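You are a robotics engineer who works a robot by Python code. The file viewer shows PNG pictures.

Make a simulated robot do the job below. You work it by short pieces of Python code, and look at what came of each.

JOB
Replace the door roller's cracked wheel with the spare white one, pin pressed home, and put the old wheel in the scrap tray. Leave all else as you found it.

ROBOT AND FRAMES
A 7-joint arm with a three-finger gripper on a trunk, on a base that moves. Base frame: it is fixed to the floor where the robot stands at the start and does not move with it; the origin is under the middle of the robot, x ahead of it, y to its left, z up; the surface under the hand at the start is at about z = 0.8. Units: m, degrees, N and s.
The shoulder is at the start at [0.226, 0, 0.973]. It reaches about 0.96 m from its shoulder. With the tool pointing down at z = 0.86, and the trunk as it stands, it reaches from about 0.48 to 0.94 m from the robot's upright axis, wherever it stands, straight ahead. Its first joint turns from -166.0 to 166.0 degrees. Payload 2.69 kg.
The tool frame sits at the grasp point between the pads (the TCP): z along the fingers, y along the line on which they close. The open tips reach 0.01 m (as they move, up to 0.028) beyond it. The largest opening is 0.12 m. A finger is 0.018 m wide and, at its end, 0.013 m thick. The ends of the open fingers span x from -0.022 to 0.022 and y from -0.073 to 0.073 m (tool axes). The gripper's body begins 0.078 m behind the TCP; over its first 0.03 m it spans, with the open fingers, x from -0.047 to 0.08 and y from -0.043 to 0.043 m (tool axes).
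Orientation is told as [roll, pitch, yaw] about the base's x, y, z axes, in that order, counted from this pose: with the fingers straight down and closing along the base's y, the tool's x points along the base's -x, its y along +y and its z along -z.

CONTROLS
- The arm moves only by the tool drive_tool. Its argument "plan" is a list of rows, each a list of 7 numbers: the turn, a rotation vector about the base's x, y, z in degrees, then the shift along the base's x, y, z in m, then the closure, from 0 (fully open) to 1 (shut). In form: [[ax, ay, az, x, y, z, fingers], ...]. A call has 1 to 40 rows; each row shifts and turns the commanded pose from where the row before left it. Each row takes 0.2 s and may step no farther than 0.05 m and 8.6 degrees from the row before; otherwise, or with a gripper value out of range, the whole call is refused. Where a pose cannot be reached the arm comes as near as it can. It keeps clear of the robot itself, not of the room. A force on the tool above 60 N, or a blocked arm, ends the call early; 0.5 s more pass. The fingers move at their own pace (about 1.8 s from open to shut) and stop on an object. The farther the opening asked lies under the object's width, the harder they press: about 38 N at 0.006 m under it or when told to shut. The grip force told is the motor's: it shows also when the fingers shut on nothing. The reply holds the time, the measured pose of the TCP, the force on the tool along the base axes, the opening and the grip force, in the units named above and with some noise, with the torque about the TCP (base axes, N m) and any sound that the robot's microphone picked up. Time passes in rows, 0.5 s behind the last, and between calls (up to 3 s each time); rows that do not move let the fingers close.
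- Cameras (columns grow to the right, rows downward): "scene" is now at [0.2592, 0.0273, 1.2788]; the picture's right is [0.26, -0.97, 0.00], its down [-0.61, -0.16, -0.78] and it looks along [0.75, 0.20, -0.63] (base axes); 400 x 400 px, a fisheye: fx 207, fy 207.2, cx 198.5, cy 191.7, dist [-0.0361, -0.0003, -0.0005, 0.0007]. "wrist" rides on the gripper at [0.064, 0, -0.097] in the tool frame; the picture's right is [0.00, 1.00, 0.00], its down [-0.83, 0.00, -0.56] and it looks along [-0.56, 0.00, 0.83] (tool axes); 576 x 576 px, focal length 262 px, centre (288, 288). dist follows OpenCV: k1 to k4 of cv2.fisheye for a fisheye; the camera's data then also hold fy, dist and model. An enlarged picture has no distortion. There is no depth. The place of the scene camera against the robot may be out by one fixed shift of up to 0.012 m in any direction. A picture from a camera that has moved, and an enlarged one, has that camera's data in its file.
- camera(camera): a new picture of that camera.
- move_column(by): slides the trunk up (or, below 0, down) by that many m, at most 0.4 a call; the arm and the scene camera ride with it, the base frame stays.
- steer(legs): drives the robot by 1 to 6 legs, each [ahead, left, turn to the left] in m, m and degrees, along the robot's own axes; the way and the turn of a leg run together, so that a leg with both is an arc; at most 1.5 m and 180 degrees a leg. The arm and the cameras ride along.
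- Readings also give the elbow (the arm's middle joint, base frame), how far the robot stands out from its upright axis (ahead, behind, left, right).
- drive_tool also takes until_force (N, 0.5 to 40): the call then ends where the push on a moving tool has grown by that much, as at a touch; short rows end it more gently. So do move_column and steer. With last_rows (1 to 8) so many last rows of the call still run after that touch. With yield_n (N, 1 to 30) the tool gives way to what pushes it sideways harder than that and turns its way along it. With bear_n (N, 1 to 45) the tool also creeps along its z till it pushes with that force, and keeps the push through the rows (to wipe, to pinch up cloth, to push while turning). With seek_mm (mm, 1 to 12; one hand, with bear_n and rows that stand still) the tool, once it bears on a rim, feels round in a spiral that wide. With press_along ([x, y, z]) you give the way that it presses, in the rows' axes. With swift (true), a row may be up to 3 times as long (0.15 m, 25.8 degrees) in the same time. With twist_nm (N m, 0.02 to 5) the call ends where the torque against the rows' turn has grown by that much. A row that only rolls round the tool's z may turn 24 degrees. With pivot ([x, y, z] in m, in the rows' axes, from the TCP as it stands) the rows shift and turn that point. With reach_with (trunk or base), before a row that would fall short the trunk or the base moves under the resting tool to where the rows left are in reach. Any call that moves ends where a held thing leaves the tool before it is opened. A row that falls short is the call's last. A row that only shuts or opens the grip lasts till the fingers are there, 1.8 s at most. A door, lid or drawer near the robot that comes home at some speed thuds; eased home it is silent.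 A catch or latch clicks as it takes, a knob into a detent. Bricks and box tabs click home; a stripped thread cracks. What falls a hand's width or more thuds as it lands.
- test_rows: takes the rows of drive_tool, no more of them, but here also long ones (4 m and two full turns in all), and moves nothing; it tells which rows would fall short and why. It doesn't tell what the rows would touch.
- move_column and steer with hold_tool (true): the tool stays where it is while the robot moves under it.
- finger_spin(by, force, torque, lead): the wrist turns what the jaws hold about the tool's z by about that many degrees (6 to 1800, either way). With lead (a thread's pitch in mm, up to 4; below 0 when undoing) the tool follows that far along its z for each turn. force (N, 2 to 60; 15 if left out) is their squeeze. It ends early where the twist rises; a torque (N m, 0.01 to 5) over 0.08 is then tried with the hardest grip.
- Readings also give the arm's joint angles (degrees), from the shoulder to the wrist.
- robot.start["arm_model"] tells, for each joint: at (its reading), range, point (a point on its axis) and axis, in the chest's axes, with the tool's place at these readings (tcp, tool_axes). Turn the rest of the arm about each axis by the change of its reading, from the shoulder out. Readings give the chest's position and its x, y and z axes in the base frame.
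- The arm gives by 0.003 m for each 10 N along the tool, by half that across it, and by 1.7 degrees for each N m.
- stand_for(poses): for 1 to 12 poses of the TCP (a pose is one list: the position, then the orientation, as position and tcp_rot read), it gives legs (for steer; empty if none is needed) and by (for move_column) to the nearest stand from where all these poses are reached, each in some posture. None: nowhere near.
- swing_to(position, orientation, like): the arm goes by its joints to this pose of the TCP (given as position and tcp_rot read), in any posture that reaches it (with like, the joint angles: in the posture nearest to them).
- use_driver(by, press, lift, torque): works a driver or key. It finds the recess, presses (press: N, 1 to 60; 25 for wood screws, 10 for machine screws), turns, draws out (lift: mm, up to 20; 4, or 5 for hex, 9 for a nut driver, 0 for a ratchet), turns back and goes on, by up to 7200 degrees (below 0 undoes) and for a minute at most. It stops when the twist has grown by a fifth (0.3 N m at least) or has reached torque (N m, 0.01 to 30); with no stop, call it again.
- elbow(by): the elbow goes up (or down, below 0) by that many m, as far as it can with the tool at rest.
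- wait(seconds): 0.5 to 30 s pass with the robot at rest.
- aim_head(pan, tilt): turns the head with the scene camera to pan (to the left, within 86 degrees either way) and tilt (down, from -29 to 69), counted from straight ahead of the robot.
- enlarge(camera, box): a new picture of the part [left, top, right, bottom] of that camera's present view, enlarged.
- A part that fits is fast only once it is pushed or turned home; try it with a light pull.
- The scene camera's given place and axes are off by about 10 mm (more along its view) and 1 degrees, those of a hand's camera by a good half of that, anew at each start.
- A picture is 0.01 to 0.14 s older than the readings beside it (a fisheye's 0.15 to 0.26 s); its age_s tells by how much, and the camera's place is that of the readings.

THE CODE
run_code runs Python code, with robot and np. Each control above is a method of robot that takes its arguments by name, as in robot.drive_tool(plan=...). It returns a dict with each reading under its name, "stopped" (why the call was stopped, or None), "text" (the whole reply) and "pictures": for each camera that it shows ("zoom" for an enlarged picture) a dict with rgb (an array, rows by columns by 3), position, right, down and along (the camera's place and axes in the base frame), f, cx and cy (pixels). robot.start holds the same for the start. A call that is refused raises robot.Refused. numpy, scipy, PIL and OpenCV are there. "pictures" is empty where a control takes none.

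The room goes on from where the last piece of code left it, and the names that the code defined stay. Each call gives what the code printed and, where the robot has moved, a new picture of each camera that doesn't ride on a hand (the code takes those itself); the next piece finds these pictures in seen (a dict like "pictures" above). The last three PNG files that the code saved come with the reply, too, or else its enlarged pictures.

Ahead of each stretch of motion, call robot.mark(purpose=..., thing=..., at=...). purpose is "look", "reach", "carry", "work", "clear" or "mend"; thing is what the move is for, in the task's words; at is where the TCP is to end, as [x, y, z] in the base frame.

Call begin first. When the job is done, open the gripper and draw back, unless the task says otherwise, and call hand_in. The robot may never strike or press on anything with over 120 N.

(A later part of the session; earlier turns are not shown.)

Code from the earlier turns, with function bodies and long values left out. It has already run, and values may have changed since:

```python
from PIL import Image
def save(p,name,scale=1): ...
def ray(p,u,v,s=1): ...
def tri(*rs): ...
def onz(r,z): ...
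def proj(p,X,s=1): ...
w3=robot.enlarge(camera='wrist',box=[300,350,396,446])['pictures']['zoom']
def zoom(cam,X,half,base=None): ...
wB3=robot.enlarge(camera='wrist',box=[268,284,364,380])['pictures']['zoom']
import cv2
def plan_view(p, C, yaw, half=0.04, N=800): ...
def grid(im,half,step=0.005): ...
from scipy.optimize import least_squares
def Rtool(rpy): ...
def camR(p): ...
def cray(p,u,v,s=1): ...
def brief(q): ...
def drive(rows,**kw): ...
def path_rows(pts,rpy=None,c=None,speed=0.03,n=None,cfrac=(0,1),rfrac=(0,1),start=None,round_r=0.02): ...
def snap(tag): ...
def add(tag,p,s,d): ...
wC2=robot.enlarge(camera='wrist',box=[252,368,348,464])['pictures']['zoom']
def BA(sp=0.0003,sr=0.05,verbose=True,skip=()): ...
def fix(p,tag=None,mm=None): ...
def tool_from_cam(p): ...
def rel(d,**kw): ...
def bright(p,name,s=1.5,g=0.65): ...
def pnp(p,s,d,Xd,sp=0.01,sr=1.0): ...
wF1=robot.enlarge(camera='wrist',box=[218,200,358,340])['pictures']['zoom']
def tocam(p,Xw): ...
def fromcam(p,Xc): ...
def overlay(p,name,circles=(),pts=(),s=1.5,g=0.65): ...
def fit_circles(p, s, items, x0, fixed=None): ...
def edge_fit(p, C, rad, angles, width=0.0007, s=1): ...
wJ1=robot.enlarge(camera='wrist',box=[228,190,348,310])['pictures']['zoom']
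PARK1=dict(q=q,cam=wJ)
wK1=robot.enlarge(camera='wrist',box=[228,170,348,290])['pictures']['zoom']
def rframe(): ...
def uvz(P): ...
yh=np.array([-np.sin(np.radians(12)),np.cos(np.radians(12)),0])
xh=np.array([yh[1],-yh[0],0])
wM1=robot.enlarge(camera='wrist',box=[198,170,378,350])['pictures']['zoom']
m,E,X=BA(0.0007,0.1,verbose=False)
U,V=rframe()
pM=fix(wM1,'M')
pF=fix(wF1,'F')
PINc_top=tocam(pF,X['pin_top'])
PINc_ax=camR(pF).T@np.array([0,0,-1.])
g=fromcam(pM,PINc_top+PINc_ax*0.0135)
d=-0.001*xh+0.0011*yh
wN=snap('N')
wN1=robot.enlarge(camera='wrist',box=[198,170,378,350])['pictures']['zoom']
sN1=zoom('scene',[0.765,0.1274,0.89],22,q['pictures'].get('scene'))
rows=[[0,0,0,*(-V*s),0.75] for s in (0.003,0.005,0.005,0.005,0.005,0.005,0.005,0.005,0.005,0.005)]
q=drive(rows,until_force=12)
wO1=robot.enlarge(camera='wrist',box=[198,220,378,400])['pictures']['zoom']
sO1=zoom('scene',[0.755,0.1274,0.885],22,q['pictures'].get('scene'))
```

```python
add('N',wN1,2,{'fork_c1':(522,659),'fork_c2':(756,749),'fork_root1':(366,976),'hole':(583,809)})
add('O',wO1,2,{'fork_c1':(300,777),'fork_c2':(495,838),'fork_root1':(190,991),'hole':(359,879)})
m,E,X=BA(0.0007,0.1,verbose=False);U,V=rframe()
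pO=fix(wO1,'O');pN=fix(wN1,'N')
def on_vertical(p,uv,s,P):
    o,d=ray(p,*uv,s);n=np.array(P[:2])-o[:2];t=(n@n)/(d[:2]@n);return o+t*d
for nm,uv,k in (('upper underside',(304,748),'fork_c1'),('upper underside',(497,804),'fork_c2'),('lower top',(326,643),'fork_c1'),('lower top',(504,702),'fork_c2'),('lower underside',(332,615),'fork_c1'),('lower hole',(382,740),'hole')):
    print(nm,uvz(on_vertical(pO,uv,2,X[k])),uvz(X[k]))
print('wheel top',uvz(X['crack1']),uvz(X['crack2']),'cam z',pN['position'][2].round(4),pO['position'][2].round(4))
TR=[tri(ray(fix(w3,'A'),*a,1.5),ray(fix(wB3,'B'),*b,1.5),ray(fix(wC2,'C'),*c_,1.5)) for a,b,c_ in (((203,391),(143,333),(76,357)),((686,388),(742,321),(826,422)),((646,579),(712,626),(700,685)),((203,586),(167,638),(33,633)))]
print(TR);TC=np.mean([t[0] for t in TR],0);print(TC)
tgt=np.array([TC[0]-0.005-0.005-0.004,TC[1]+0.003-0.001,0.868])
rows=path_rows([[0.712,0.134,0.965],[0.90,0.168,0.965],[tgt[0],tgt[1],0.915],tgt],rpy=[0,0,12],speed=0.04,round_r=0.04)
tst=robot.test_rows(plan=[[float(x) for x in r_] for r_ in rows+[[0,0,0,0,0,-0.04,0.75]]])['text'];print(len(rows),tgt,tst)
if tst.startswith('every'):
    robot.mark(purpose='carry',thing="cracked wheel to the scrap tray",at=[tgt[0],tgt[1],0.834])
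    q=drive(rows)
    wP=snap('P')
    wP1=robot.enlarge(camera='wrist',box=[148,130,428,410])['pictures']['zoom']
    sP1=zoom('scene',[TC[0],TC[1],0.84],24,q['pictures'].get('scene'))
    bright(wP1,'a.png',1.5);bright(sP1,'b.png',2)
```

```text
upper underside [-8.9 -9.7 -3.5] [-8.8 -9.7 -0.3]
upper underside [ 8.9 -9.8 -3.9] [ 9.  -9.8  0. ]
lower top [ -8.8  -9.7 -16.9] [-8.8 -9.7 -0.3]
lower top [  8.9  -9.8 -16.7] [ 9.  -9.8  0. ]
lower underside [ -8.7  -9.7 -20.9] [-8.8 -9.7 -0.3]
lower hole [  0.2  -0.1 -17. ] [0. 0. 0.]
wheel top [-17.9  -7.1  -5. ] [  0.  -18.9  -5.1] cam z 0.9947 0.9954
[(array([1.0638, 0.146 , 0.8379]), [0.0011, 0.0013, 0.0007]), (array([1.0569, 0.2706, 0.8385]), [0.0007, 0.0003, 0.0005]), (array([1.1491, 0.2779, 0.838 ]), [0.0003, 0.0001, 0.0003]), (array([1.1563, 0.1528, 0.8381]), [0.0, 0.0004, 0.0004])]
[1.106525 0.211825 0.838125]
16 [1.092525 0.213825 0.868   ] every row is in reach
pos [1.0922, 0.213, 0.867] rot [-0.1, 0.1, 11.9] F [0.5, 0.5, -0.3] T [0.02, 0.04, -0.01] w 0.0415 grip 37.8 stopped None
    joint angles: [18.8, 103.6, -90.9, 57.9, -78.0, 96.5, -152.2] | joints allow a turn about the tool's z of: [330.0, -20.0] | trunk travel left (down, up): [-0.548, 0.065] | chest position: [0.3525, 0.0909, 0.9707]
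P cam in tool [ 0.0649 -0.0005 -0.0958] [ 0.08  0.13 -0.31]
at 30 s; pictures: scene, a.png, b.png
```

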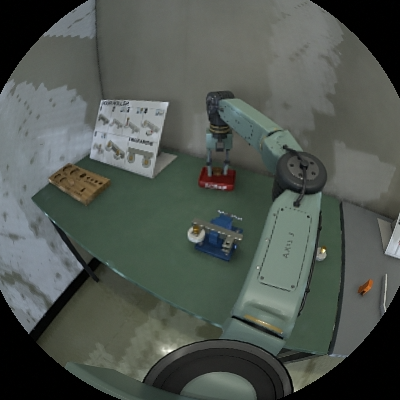

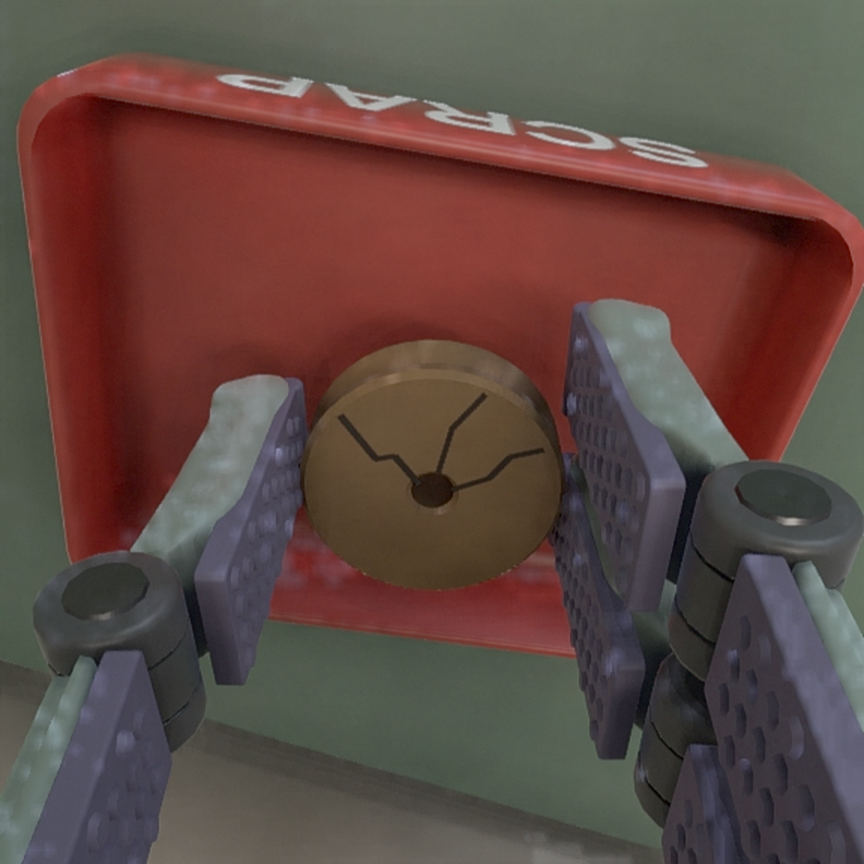

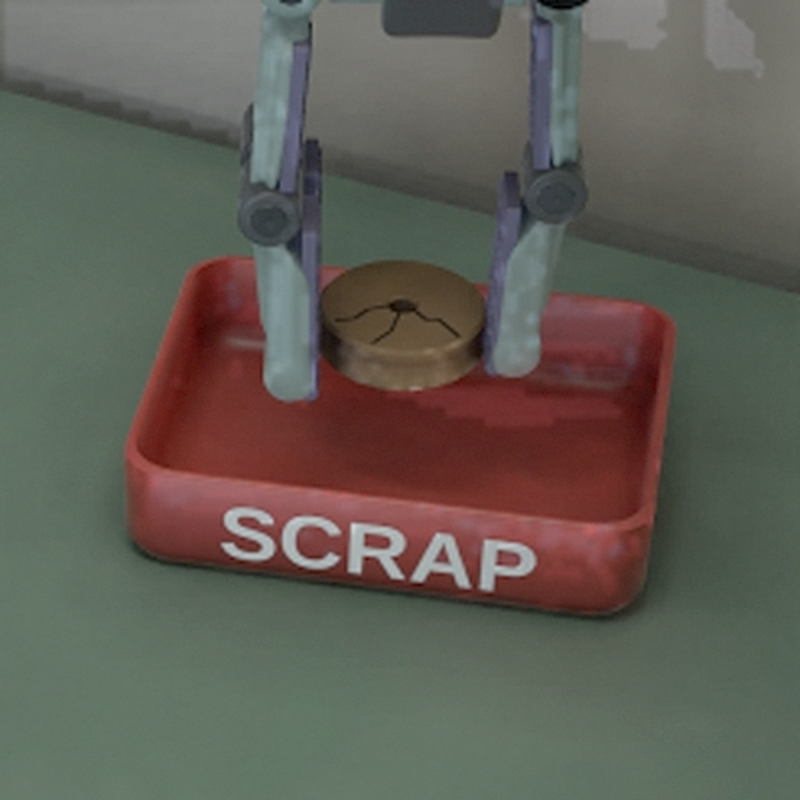

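```python
print('elbow',q['elbow'])
pP=fix(wP1)
print('front rim inner',[onz(ray(pP,*uv,1.5),0.838) for uv in ((200,113),(450,159),(750,207))],'back rim',[onz(ray(pP,*uv,1.5),0.838) for uv in ((300,622),(550,652))])
print('front finger outer corner',onz(ray(pP,668,312,1.5),pP['position'][2]-0.113),'wheel',onz(ray(pP,432,493,1.5),pP['position'][2]-0.1042))
c=0.75
rows=[[0,0,0,0.002,0,-0.005,c],[0,0,0,0.002,0,-0.005,c]]+[[0,0,0,0,0,-0.005,c]]*3+[[0,0,0,0,0,-0.003,c]]+[[0,0,0,0,0,-0.0015,c]]*8
q=drive(rows,until_force=3)
wQ=snap('Q')
wQ1=robot.enlarge(camera='wrist',box=[198,220,378,400])['pictures']['zoom']
sQ1=zoom('scene',[TC[0],TC[1],0.83],24,q['pictures'].get('scene'))
bright(wQ1,'a.png',1.5);bright(sQ1,'b.png',2)
```

```text
elbow [0.795, 0.009, 1.0551]
front rim inner [array([1.0594, 0.1679, 0.838 ]), array([1.0576, 0.2041, 0.838 ]), array([1.0543, 0.2497, 0.838 ])] back rim [array([1.1554, 0.1944, 0.838 ]), array([1.1519, 0.2487, 0.838 ])]
front finger outer corner [1.0688 0.2395 0.85  ] wheel [1.1023 0.2115 0.8588]
pos [1.0967, 0.2135, 0.8325] rot [-0.1, 0.1, 11.9] F [0.3, 0.0, 0.0] T [-0.05, -0.01, -0.02] w 0.0415 grip 36.9 stopped stopped in row 13: the force on the tool changed by as much as was asked; the commanded pose now lies on the row's line, as far along as the tool got
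    joint angles: [18.7, 101.1, -92.2, 58.5, -79.5, 93.9, -152.0] | joints allow a turn about the tool's z of: [330.0, -20.0] | trunk travel left (down, up): [-0.547, 0.066] | chest position: [0.3524, 0.0909, 0.9706] | stopped in row 13: the force on the tool changed by as much as was asked; the commanded pose now lies on the row's line, as far along as the tool got
Q cam in tool [ 0.064  -0.0002 -0.0964] [ 0.01  0.13 -0.31]
at 33 s; pictures: scene, a.png, b.png
```

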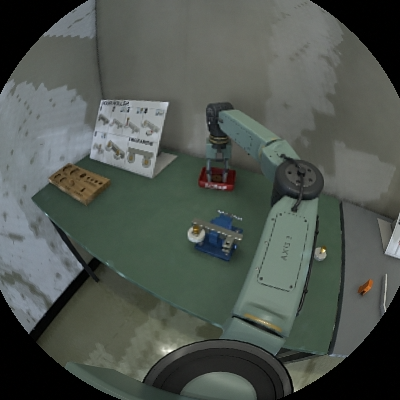

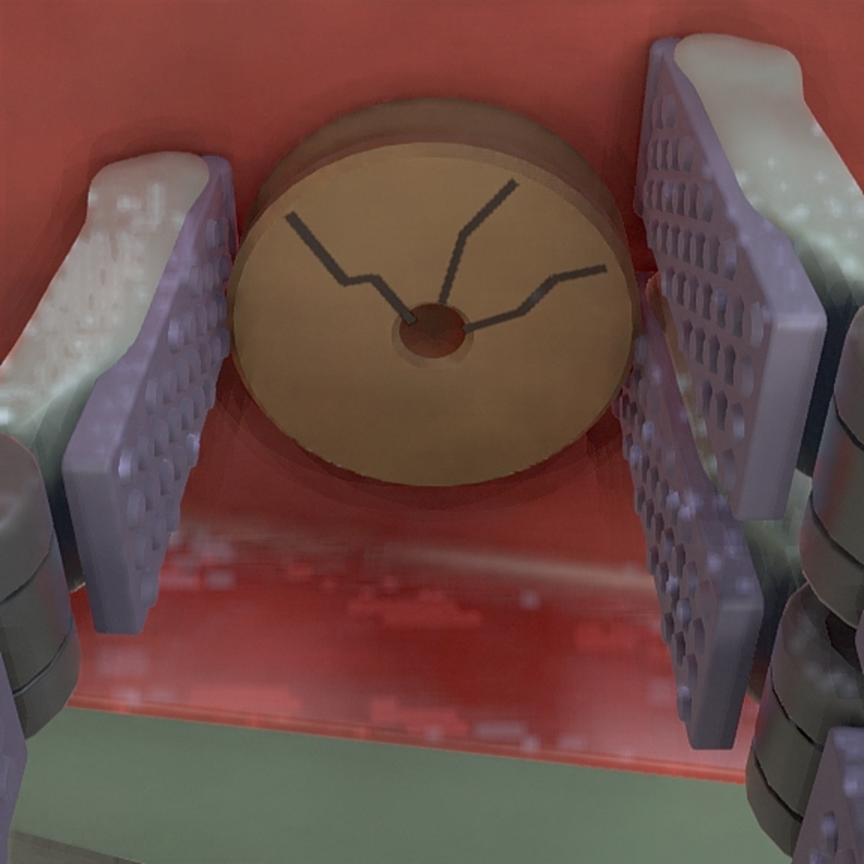

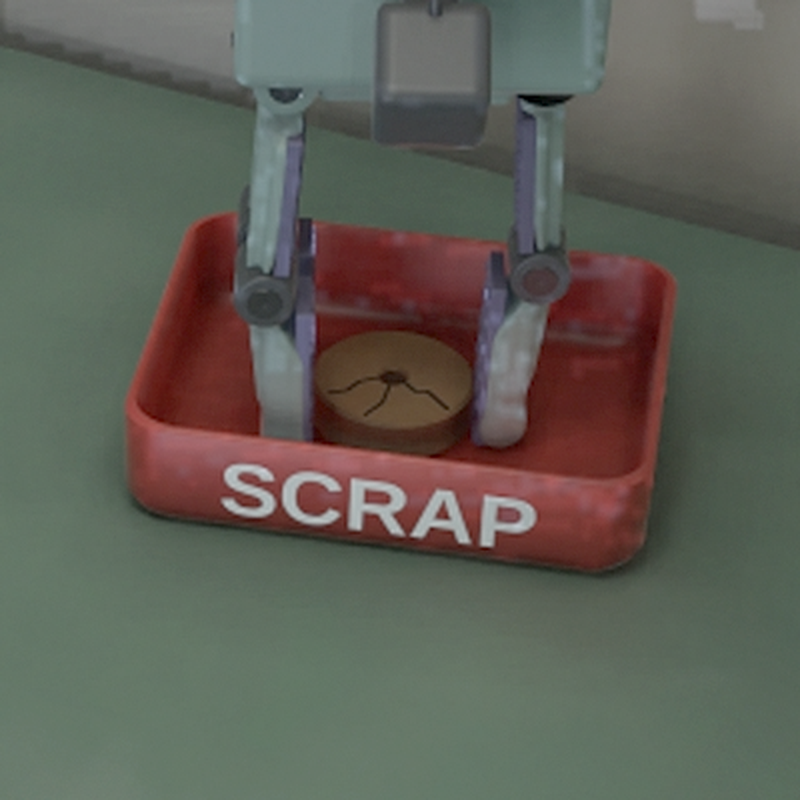

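```python
OLD_SET=dict(q=q,cam=wQ)
robot.mark(purpose='clear',thing="cracked wheel in the scrap tray",at=[1.0967,0.2135,0.875])
q=drive([[0,0,0,0,0,0,0.57]]+[[0,0,0,0,0,dz,0.57] for dz in (0.006,0.016,0.02)])
wR=snap('R')
wR1=robot.enlarge(camera='wrist',box=[228,170,348,290])['pictures']['zoom']
bright(wR1,'a.png')
p1=np.array([0.8368,-0.1521,0.880])
rows=path_rows([[1.085,0.195,0.925],[p1[0],p1[1],0.92],p1],rpy=[0.2,0,12],c=0.77,speed=0.043,cfrac=(0.2,0.7),round_r=0.04)
tst=robot.test_rows(plan=[[float(x) for x in r_] for r_ in rows+[[0,0,0,0,0,-0.03,0.77]]])['text'];print(len(rows),tst)
if tst.startswith('every'):
    robot.mark(purpose='reach',thing="pin, standing in the spare wheel",at=[0.8368,-0.1521,0.852])
    q=drive(rows)
    wS=snap('S')
    wS1=robot.enlarge(camera='wrist',box=[228,170,348,290])['pictures']['zoom']
    bright(wS1,'b.png')
```

```text
pos [1.0958, 0.2151, 0.8769] rot [-0.1, 0.0, 11.9] F [0.9, 0.0, 0.1] T [-0.01, 0.0, 0.0] w 0.0515 grip 0.1 stopped None
    joint angles: [17.6, 104.1, -90.7, 55.6, -78.0, 97.4, -153.3] | joints allow a turn about the tool's z of: [330.0, -20.0] | trunk travel left (down, up): [-0.547, 0.066] | chest position: [0.3525, 0.0909, 0.9706]
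R cam in tool [ 0.0637 -0.0027 -0.0953] [-0.    0.19 -0.45]
16 every row is in reach
pos [0.8366, -0.1514, 0.8771] rot [0.1, 0.1, 12.1] F [-0.7, 0.9, 0.7] T [0.04, -0.04, 0.01] w 0.0285 grip 0.1 stopped None
    joint angles: [87.9, 99.9, -75.6, 108.6, -75.6, 100.3, -168.8] | joints allow a turn about the tool's z of: [110.0, 0.0] | trunk travel left (down, up): [-0.547, 0.066] | chest position: [0.3525, 0.0909, 0.9708]
S cam in tool [ 0.0643 -0.0023 -0.0974] [-0.03  0.24 -0.3 ]
at 38 s; pictures: scene, a.png, b.png
```

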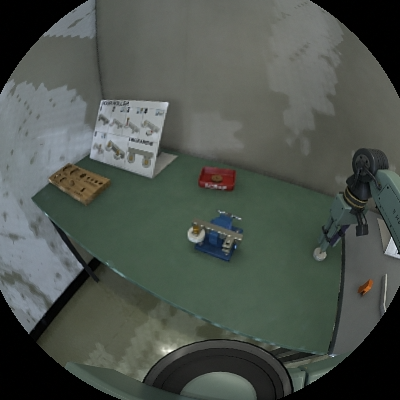

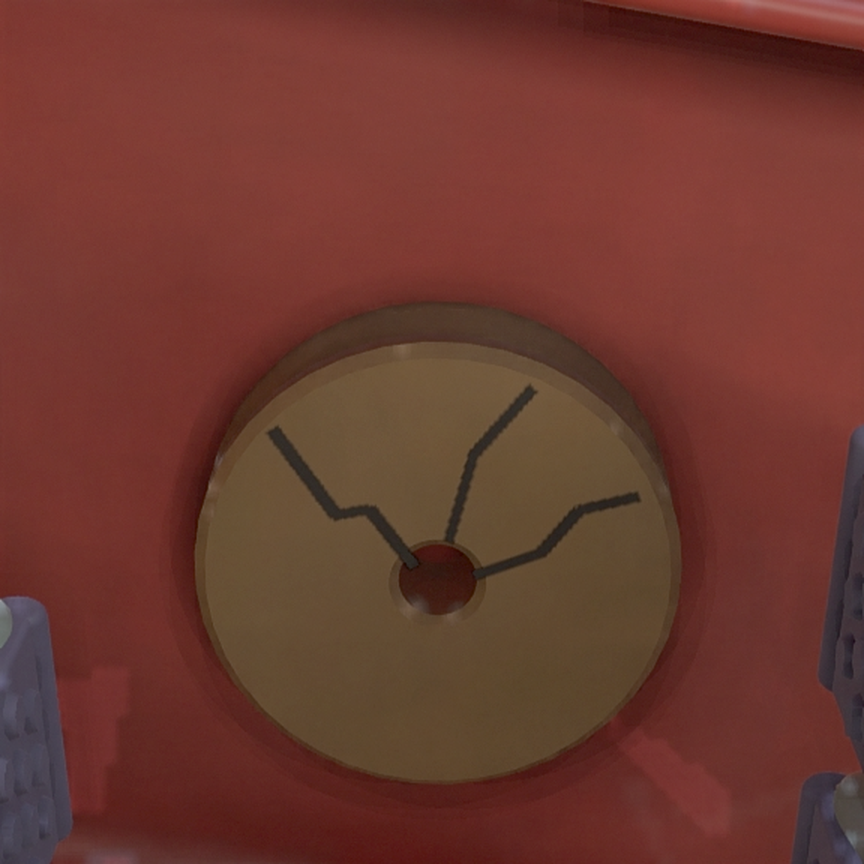

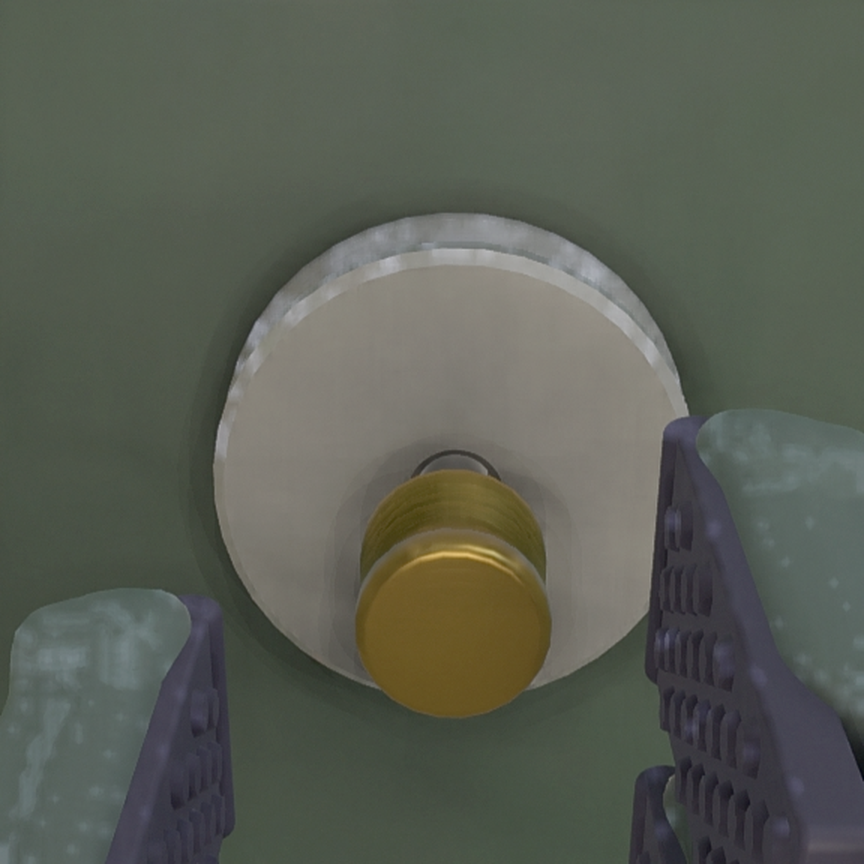

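```python
pF=fix(wF1,'F');PINc_top=tocam(pF,X['pin_top']);PINc_ax=camR(pF).T@np.array([0,0,-1.])
pJ=fix(wJ1);pS=fix(wS1);pK=fix(wK1)
print('in hand px in J',proj(pJ,fromcam(pJ,PINc_top),1.5),'depth',PINc_top[2],'top z',fromcam(pJ,PINc_top))
def knob_fit(p,s,uvs,x0,rad=0.00735):
    # outline points of the rear half of the knob's top flange (about 1 mm under its top)
    x,res=fit_circles(p,s,[(uvs,-0.0008,rad)],x0);return x,res
cr=cray(wS1,454,636,1.5);Kc=cr*PINc_top[2]*226/195
d=fromcam(pS,Kc)-fromcam(pS,PINc_top);print('by size',d.round(4))
zt=fromcam(pJ,PINc_top)[2]
d2=onz(ray(pS,454,636,1.5),zt)-fromcam(pS,PINc_top);print('by height',d2.round(4))
print('by readings',np.array(PARK1['q']['position'])-np.array(q['position']))
```

```text
in hand px in J [439.05651862 686.14788249] depth 0.12166283090868878 top z [ 0.84284342 -0.15468808  0.84703117]
by size [-0.0014  0.0008 -0.0243]
by height [-0.0002  0.0011 -0.0266]
by readings [ 1.00e-04 -8.00e-04 -2.54e-02]
at 38 s; pictures: none, as the robot has not moved
```

```python
rows=rel([[-0.0007,0.001,-0.012],[-0.0007,0.001,-0.0255]],c=0.81,n=4)
rows+=[[0,0,0,0,0,0,0.81],[0,0,0,0,0,0,0.95],[0,0,0,0,0,0,0.95]]
q=drive(rows)
wT=snap('T')
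wT1=robot.enlarge(camera='wrist',box=[228,190,348,310])['pictures']['zoom']
sT1=zoom('scene',[0.838,-0.151,0.83],18,q['pictures'].get('scene'))
bright(wT1,'a.png');bright(sT1,'b.png',2)
```

```text
pos [0.8368, -0.1514, 0.8528] rot [0.1, 0.1, 12.1] F [0.0, -0.7, -0.3] T [-0.03, 0.0, 0.0] w 0.0135 grip 27.2 stopped None
    mean force: [-0.13, -0.01, -0.17] | joint angles: [88.2, 98.0, -77.9, 110.1, -77.9, 98.5, -168.4] | joints allow a turn about the tool's z of: [140.0, 0.0] | trunk travel left (down, up): [-0.547, 0.066] | chest position: [0.3525, 0.0909, 0.9707]
T cam in tool [ 0.0644 -0.0008 -0.0963] [-0.08  0.21 -0.33]
at 40 s; pictures: scene, a.png, b.png
```

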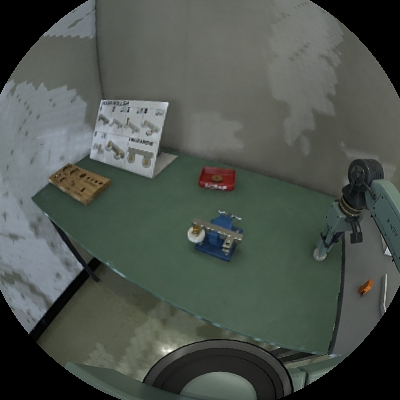

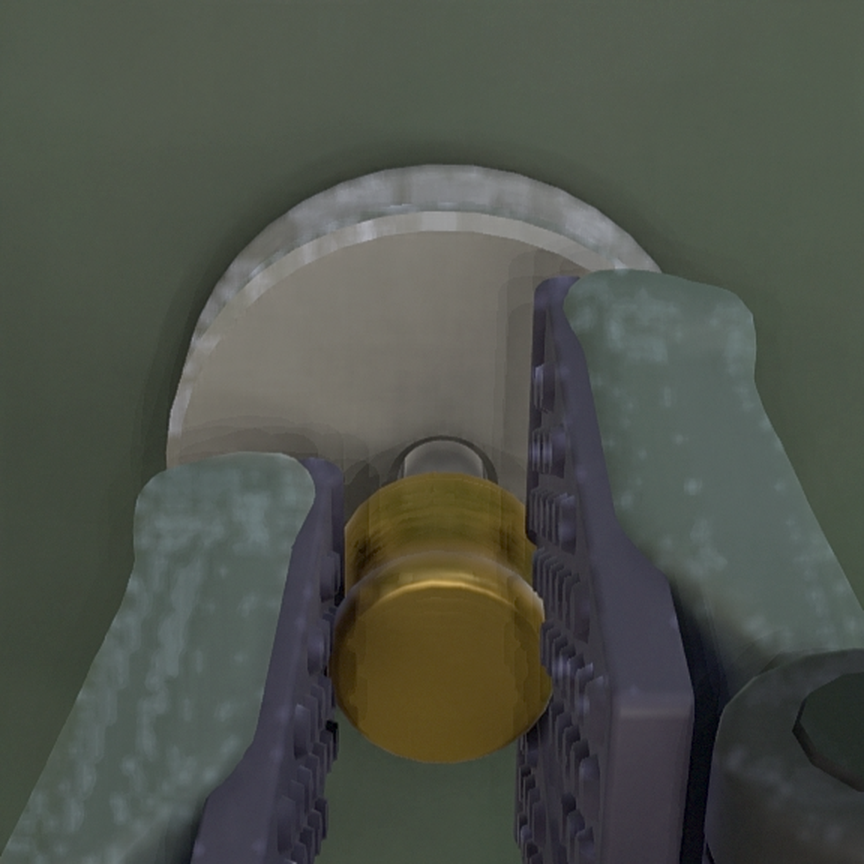

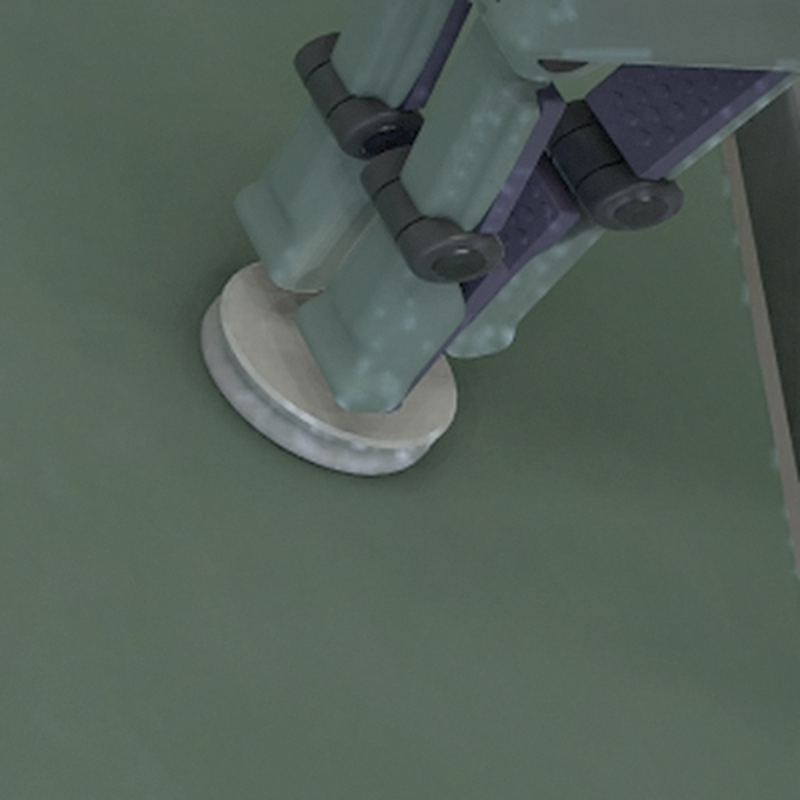

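```python
robot.mark(purpose='carry',thing="pin: stand it in the old wheel's bore in the tray for now",at=[1.1018,0.2146,0.856])
q=drive([[0,0,0,0,0,dz,1] for dz in (0.003,0.005,0.006,0.008,0.008)])
wU=snap('U')
wU1=robot.enlarge(camera='wrist',box=[228,180,348,300])['pictures']['zoom']
sU1=zoom('scene',[0.838,-0.151,0.84],18,q['pictures'].get('scene'))
bright(wU1,'a.png');bright(sU1,'b.png',2)
```

```text
pos [0.8371, -0.1514, 0.8838] rot [0.1, 0.1, 12.1] F [0.6, 0.2, -1.0] T [-0.03, -0.02, 0.01] w 0.0131 grip 37.9 stopped None
    joint angles: [87.8, 100.2, -75.0, 108.3, -75.1, 100.8, -168.8] | joints allow a turn about the tool's z of: [110.0, 0.0] | trunk travel left (down, up): [-0.547, 0.066] | chest position: [0.3524, 0.0909, 0.9707]
U cam in tool [ 0.0649 -0.0013 -0.0955] [-0.11  0.27 -0.25]
at 42 s; pictures: scene, a.png, b.png
```

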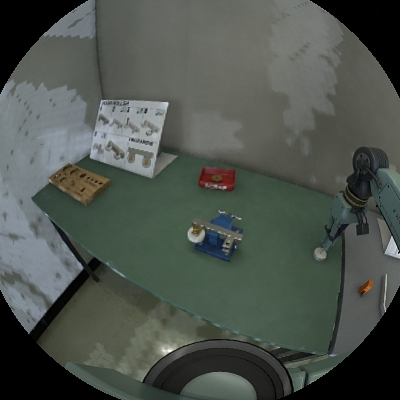

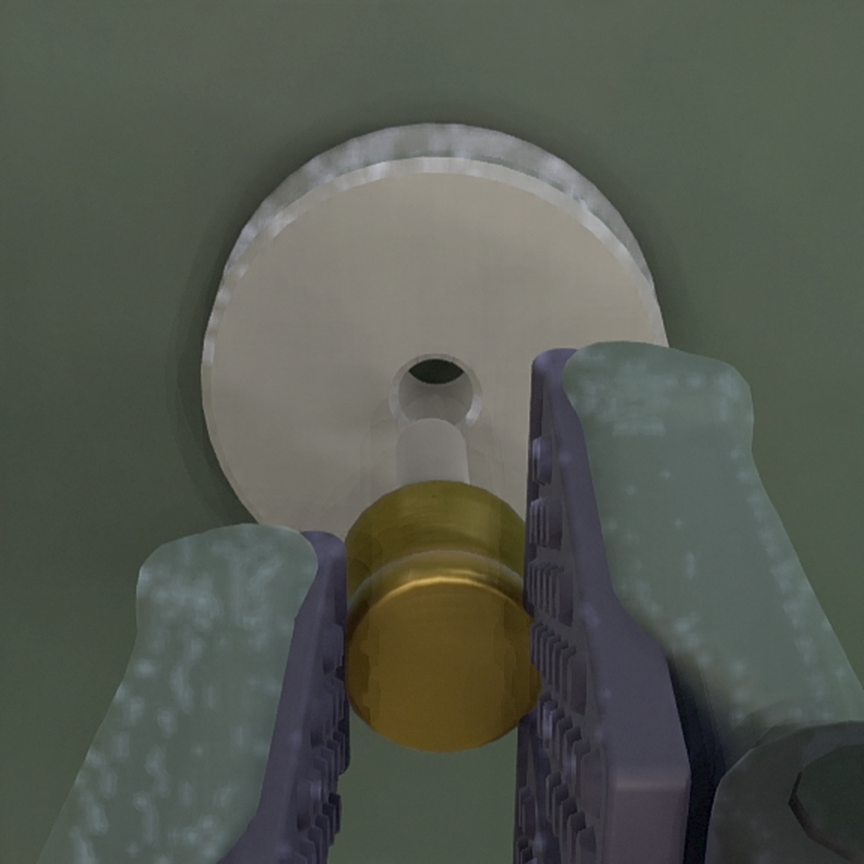

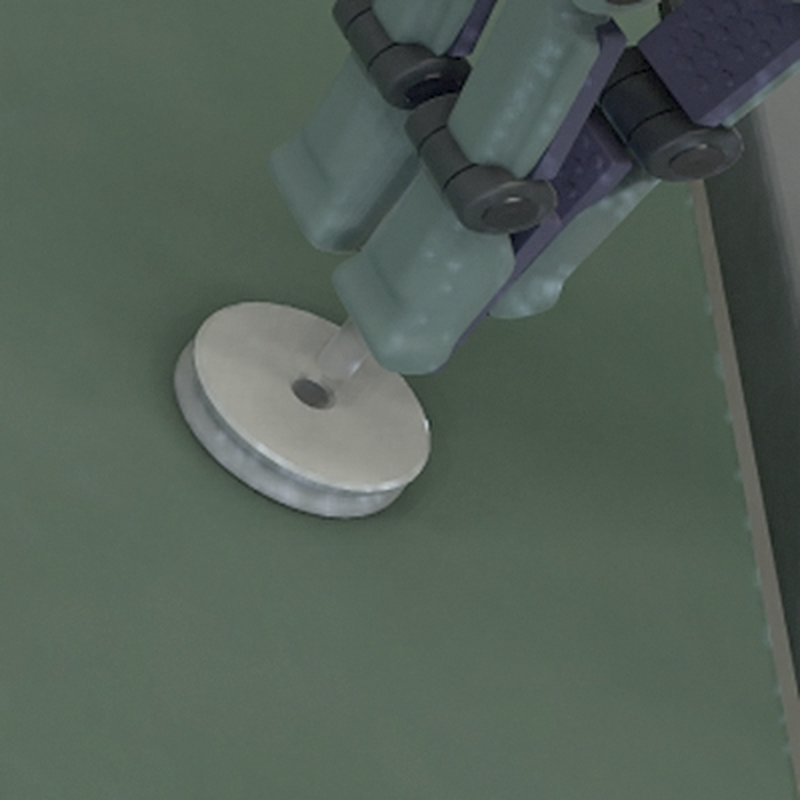

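```python
wU2=robot.enlarge(camera='wrist',box=[240,210,336,306])['pictures']['zoom']
bright(wU2,'a.png',2,0.55)
pU=fix(wU2)
def pin_overlay(p,name,top,ax,s=2,g=0.55,extra=()):
    ax=np.array(ax)/np.linalg.norm(ax);e1=np.cross(ax,[0,1,0]);e1/=np.linalg.norm(e1);e2=np.cross(ax,e1)
    im=(np.clip(p['rgb']/255.,0,1)**g*255).astype(np.uint8)
    im=np.array(Image.fromarray(im).resize((int(im.shape[1]*s),int(im.shape[0]*s)),Image.LANCZOS))
    for L,rad,col in ((0.0008,0.0074,(255,0,0)),(0.0138,0.0074,(0,255,255)),(0.0345,0.003,(255,0,255))):
        for t in np.linspace(0,2*np.pi,48,endpoint=False):
            u,v=proj(p,top+ax*L+rad*(np.cos(t)*e1+np.sin(t)*e2),s);cv2.circle(im,(int(round(u)),int(round(v))),1,col,-1)
    for C,rad,col in extra:
        for t in np.linspace(0,2*np.pi,48,endpoint=False):
            u,v=proj(p,np.array(C)+rad*np.array([np.cos(t),np.sin(t),0]),s);cv2.circle(im,(int(round(u)),int(round(v))),1,col,-1)
    Image.fromarray(im).save(name)
ax=camR(pU)@PINc_ax;top=fromcam(pU,PINc_top)
pin_overlay(pU,'b.png',top+ax*0.008,ax)
pin_overlay(pJ,'c.png',fromcam(pJ,PINc_top),camR(pJ)@PINc_ax,s=1.5)
```

```text
at 42 s; pictures: a.png, b.png, c.png
```

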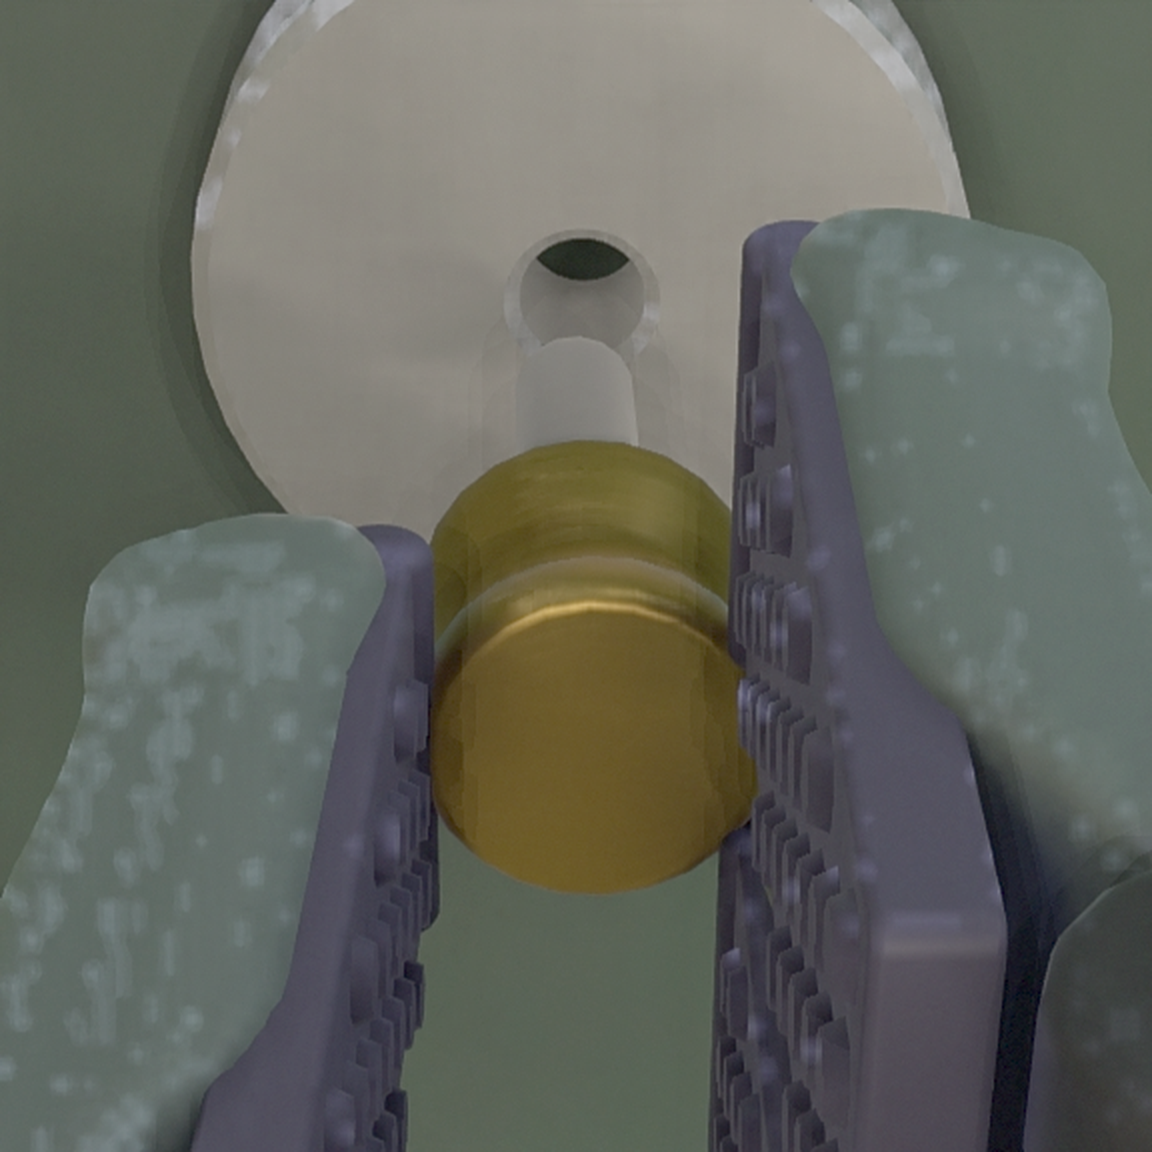

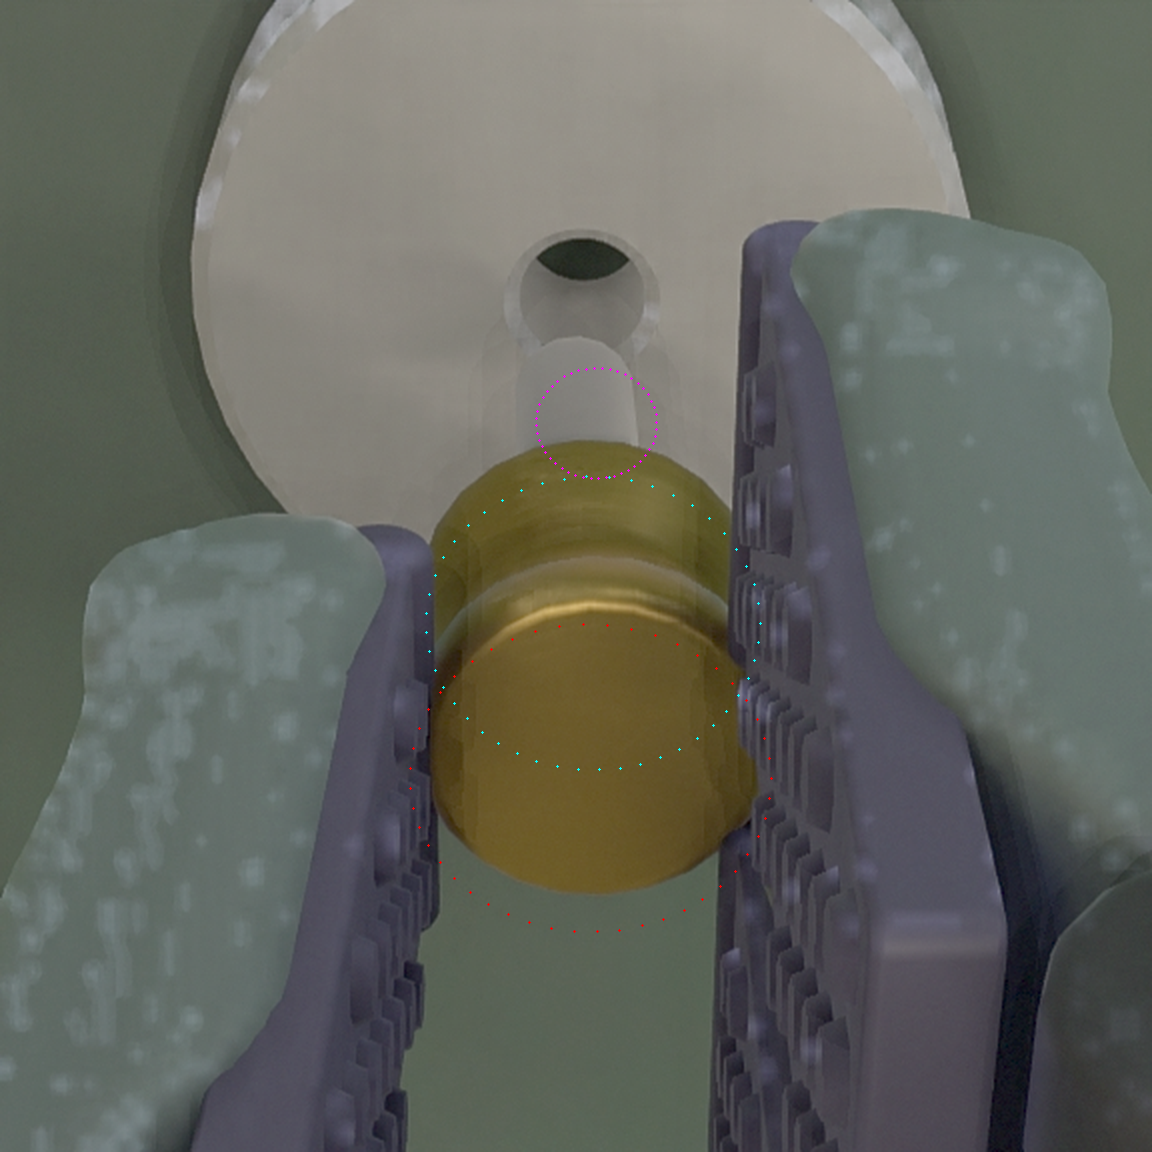

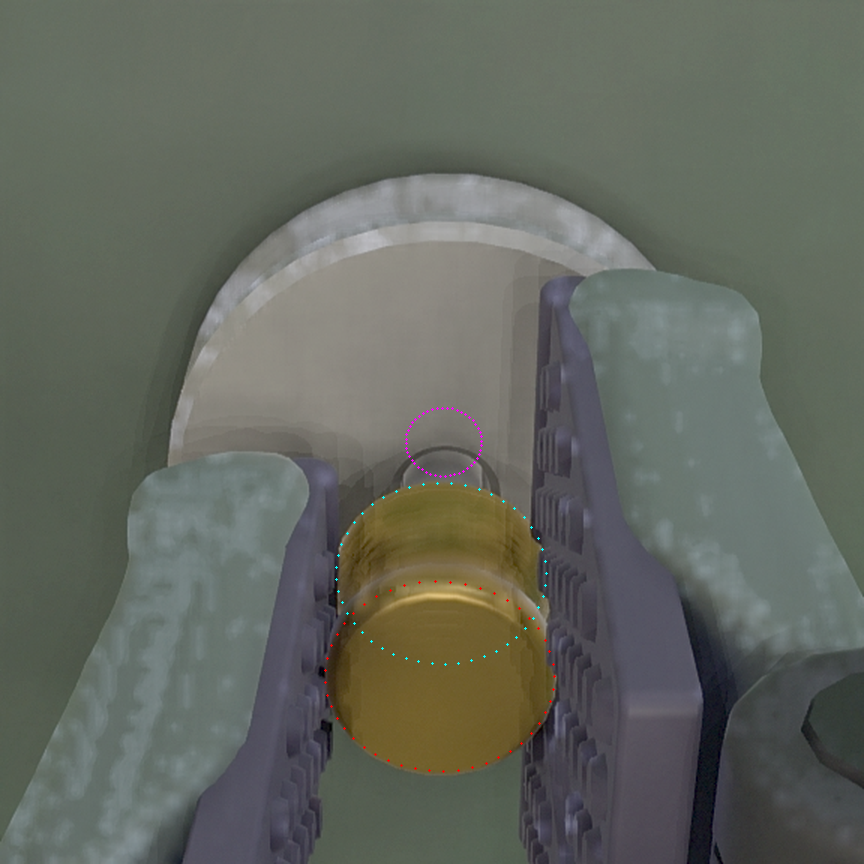

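```python
def circ_res(p,s,uvs,C,ax,rad):
    out=[]
    for uv in uvs:
        o,d=ray(p,*uv,s);t=((C-o)@ax)/(d@ax);out.append(np.linalg.norm(o+t*d-C)-rad)
    return np.array(out)*1000
def fit_pin(p,s,top_uv,bot_uv,tip_uv,sig=0.4):
    ax0=camR(p)@PINc_ax;t0=fromcam(p,PINc_top)
    def mk(x):
        a=ax0+np.array([x[3],x[4],0]);a/=np.linalg.norm(a);return t0+x[:3],a
    def f(x):
        t,a=mk(x)
        lat=x[:3]-(x[:3]@ax0)*ax0
        return np.r_[circ_res(p,s,top_uv,t+a*0.0008,a,0.0074)/0.1,circ_res(p,s,bot_uv,t+a*0.0138,a,0.0074)/0.1,circ_res(p,s,tip_uv,t+a*0.0348,a,0.003)/0.1,lat*1000/sig]
    so=least_squares(f,[0,0,-0.005,0,0],x_scale=0.001);t,a=mk(so.x)
    print('pin shift in hand mm',(so.x[:3]*1000).round(1),'tilt deg',np.degrees(so.x[3:]).round(1),'res',np.abs(so.fun).max().round(1))
    return t,a
t,a=fit_pin(pU,2,[(445,822),(480,857),(530,882),(595,893),(660,882),(715,846)],[(435,535),(470,483),(520,452),(585,440),(650,451),(700,478)],[(522,368),(548,344),(578,336),(610,345),(630,375)])
tip=t+a*0.036
def wheel_fit(p,s,rim_uv,hole_uv,z0,R=0.0209):
    def f(x):
        return np.r_[circ_res(p,s,rim_uv,x-[0,0,0.001],np.array([0,0,1.]),R)/0.1,(proj(p,x,s)-np.array(hole_uv))/1.5 if hole_uv is not None else []]
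    c0=onz(ray(p,*(hole_uv if hole_uv is not None else np.mean(rim_uv,0)),s),z0)
    so=least_squares(f,c0,x_scale=0.001);print('wheel',so.x.round(4),'res',np.abs(so.fun).max().round(1));return so.x
pU1=fix(wU1)
Wc=wheel_fit(pU1,1.5,[(201,375),(221,285),(290,203),(436,157),(570,196),(648,280),(668,345),(222,473),(256,522)],(436,398),0.822)
print('tip',tip.round(4),'bore - tip',(Wc-tip).round(4))
pin_overlay(pU,'a.png',t,a,extra=[(Wc,0.0041,(0,255,0))])
```

```text
pin shift in hand mm [ -0.8   0.1 -10. ] tilt deg [ 0.6 -2.1] res 1.8
wheel [ 0.8413 -0.1545  0.8227] res 0.9
tip [ 0.8415 -0.1548  0.8324] bore - tip [-0.0002  0.0003 -0.0096]
at 42 s; pictures: a.png
```

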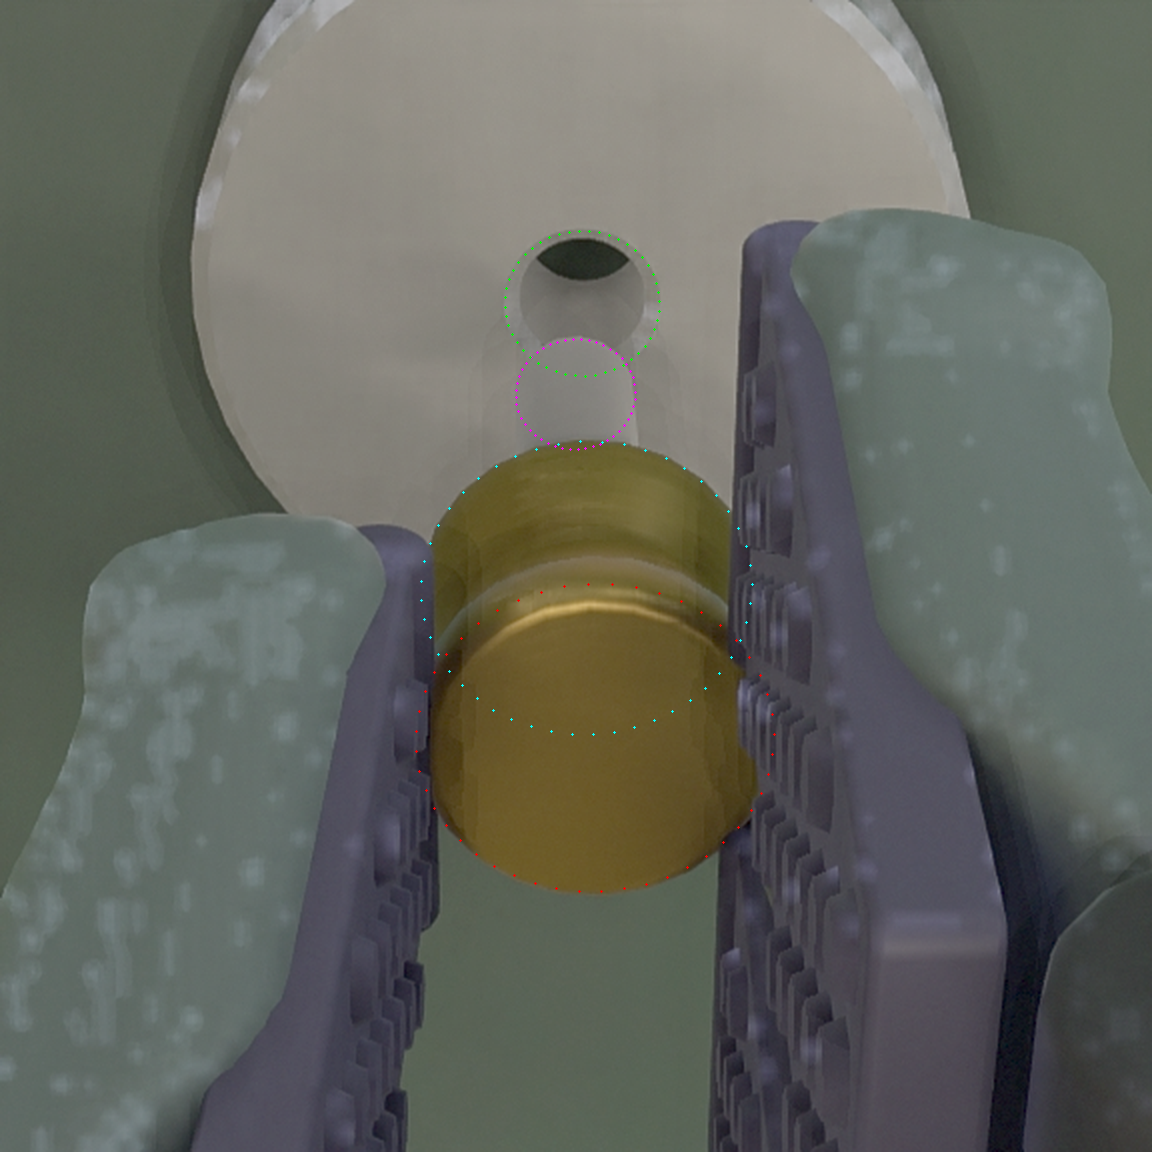

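```python
robot.mark(purpose='mend',thing="pin: stand it back in the bore and grip it deeper",at=[0.837,-0.1514,0.851])
rows=[[0,0,0,-0.0001,0.0002,-0.004,1],[0,0,0,0,0,-0.004,1],[0,0,0,0,0,-0.002,1],[0,0,0,0,0,-0.002,1],[0,0,0,0,0,-0.003,1],[0,0,0,0,0,-0.003,1]]+[[0,0,0,0,0,-0.001,1]]*6
q=drive(rows,until_force=2.5)
wV=snap('V')
wV1=robot.enlarge(camera='wrist',box=[228,190,348,310])['pictures']['zoom']
sV1=zoom('scene',[0.838,-0.151,0.83],18,q['pictures'].get('scene'))
bright(wV1,'a.png');bright(sV1,'b.png',2)
```

```text
pos [0.8384, -0.1522, 0.8628] rot [0.1, 0.1, 12.1] F [-1.1, 0.5, 0.4] T [-0.01, -0.04, -0.01] w 0.0131 grip 38.0 stopped stopped in row 11: the force on the tool changed by as much as was asked; the commanded pose now lies on the row's line, as far along as the tool got
    joint angles: [88.2, 99.5, -77.2, 109.4, -76.4, 98.8, -168.8] | joints allow a turn about the tool's z of: [130.0, 0.0] | trunk travel left (down, up): [-0.545, 0.068] | chest position: [0.3529, 0.0917, 0.9676] | stopped in row 11: the force on the tool changed by as much as was asked; the commanded pose now lies on the row's line, as far along as the tool got
V cam in tool [ 0.0653 -0.0001 -0.0963] [-0.12  0.26 -0.3 ]
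at 44 s; pictures: scene, a.png, b.png
```

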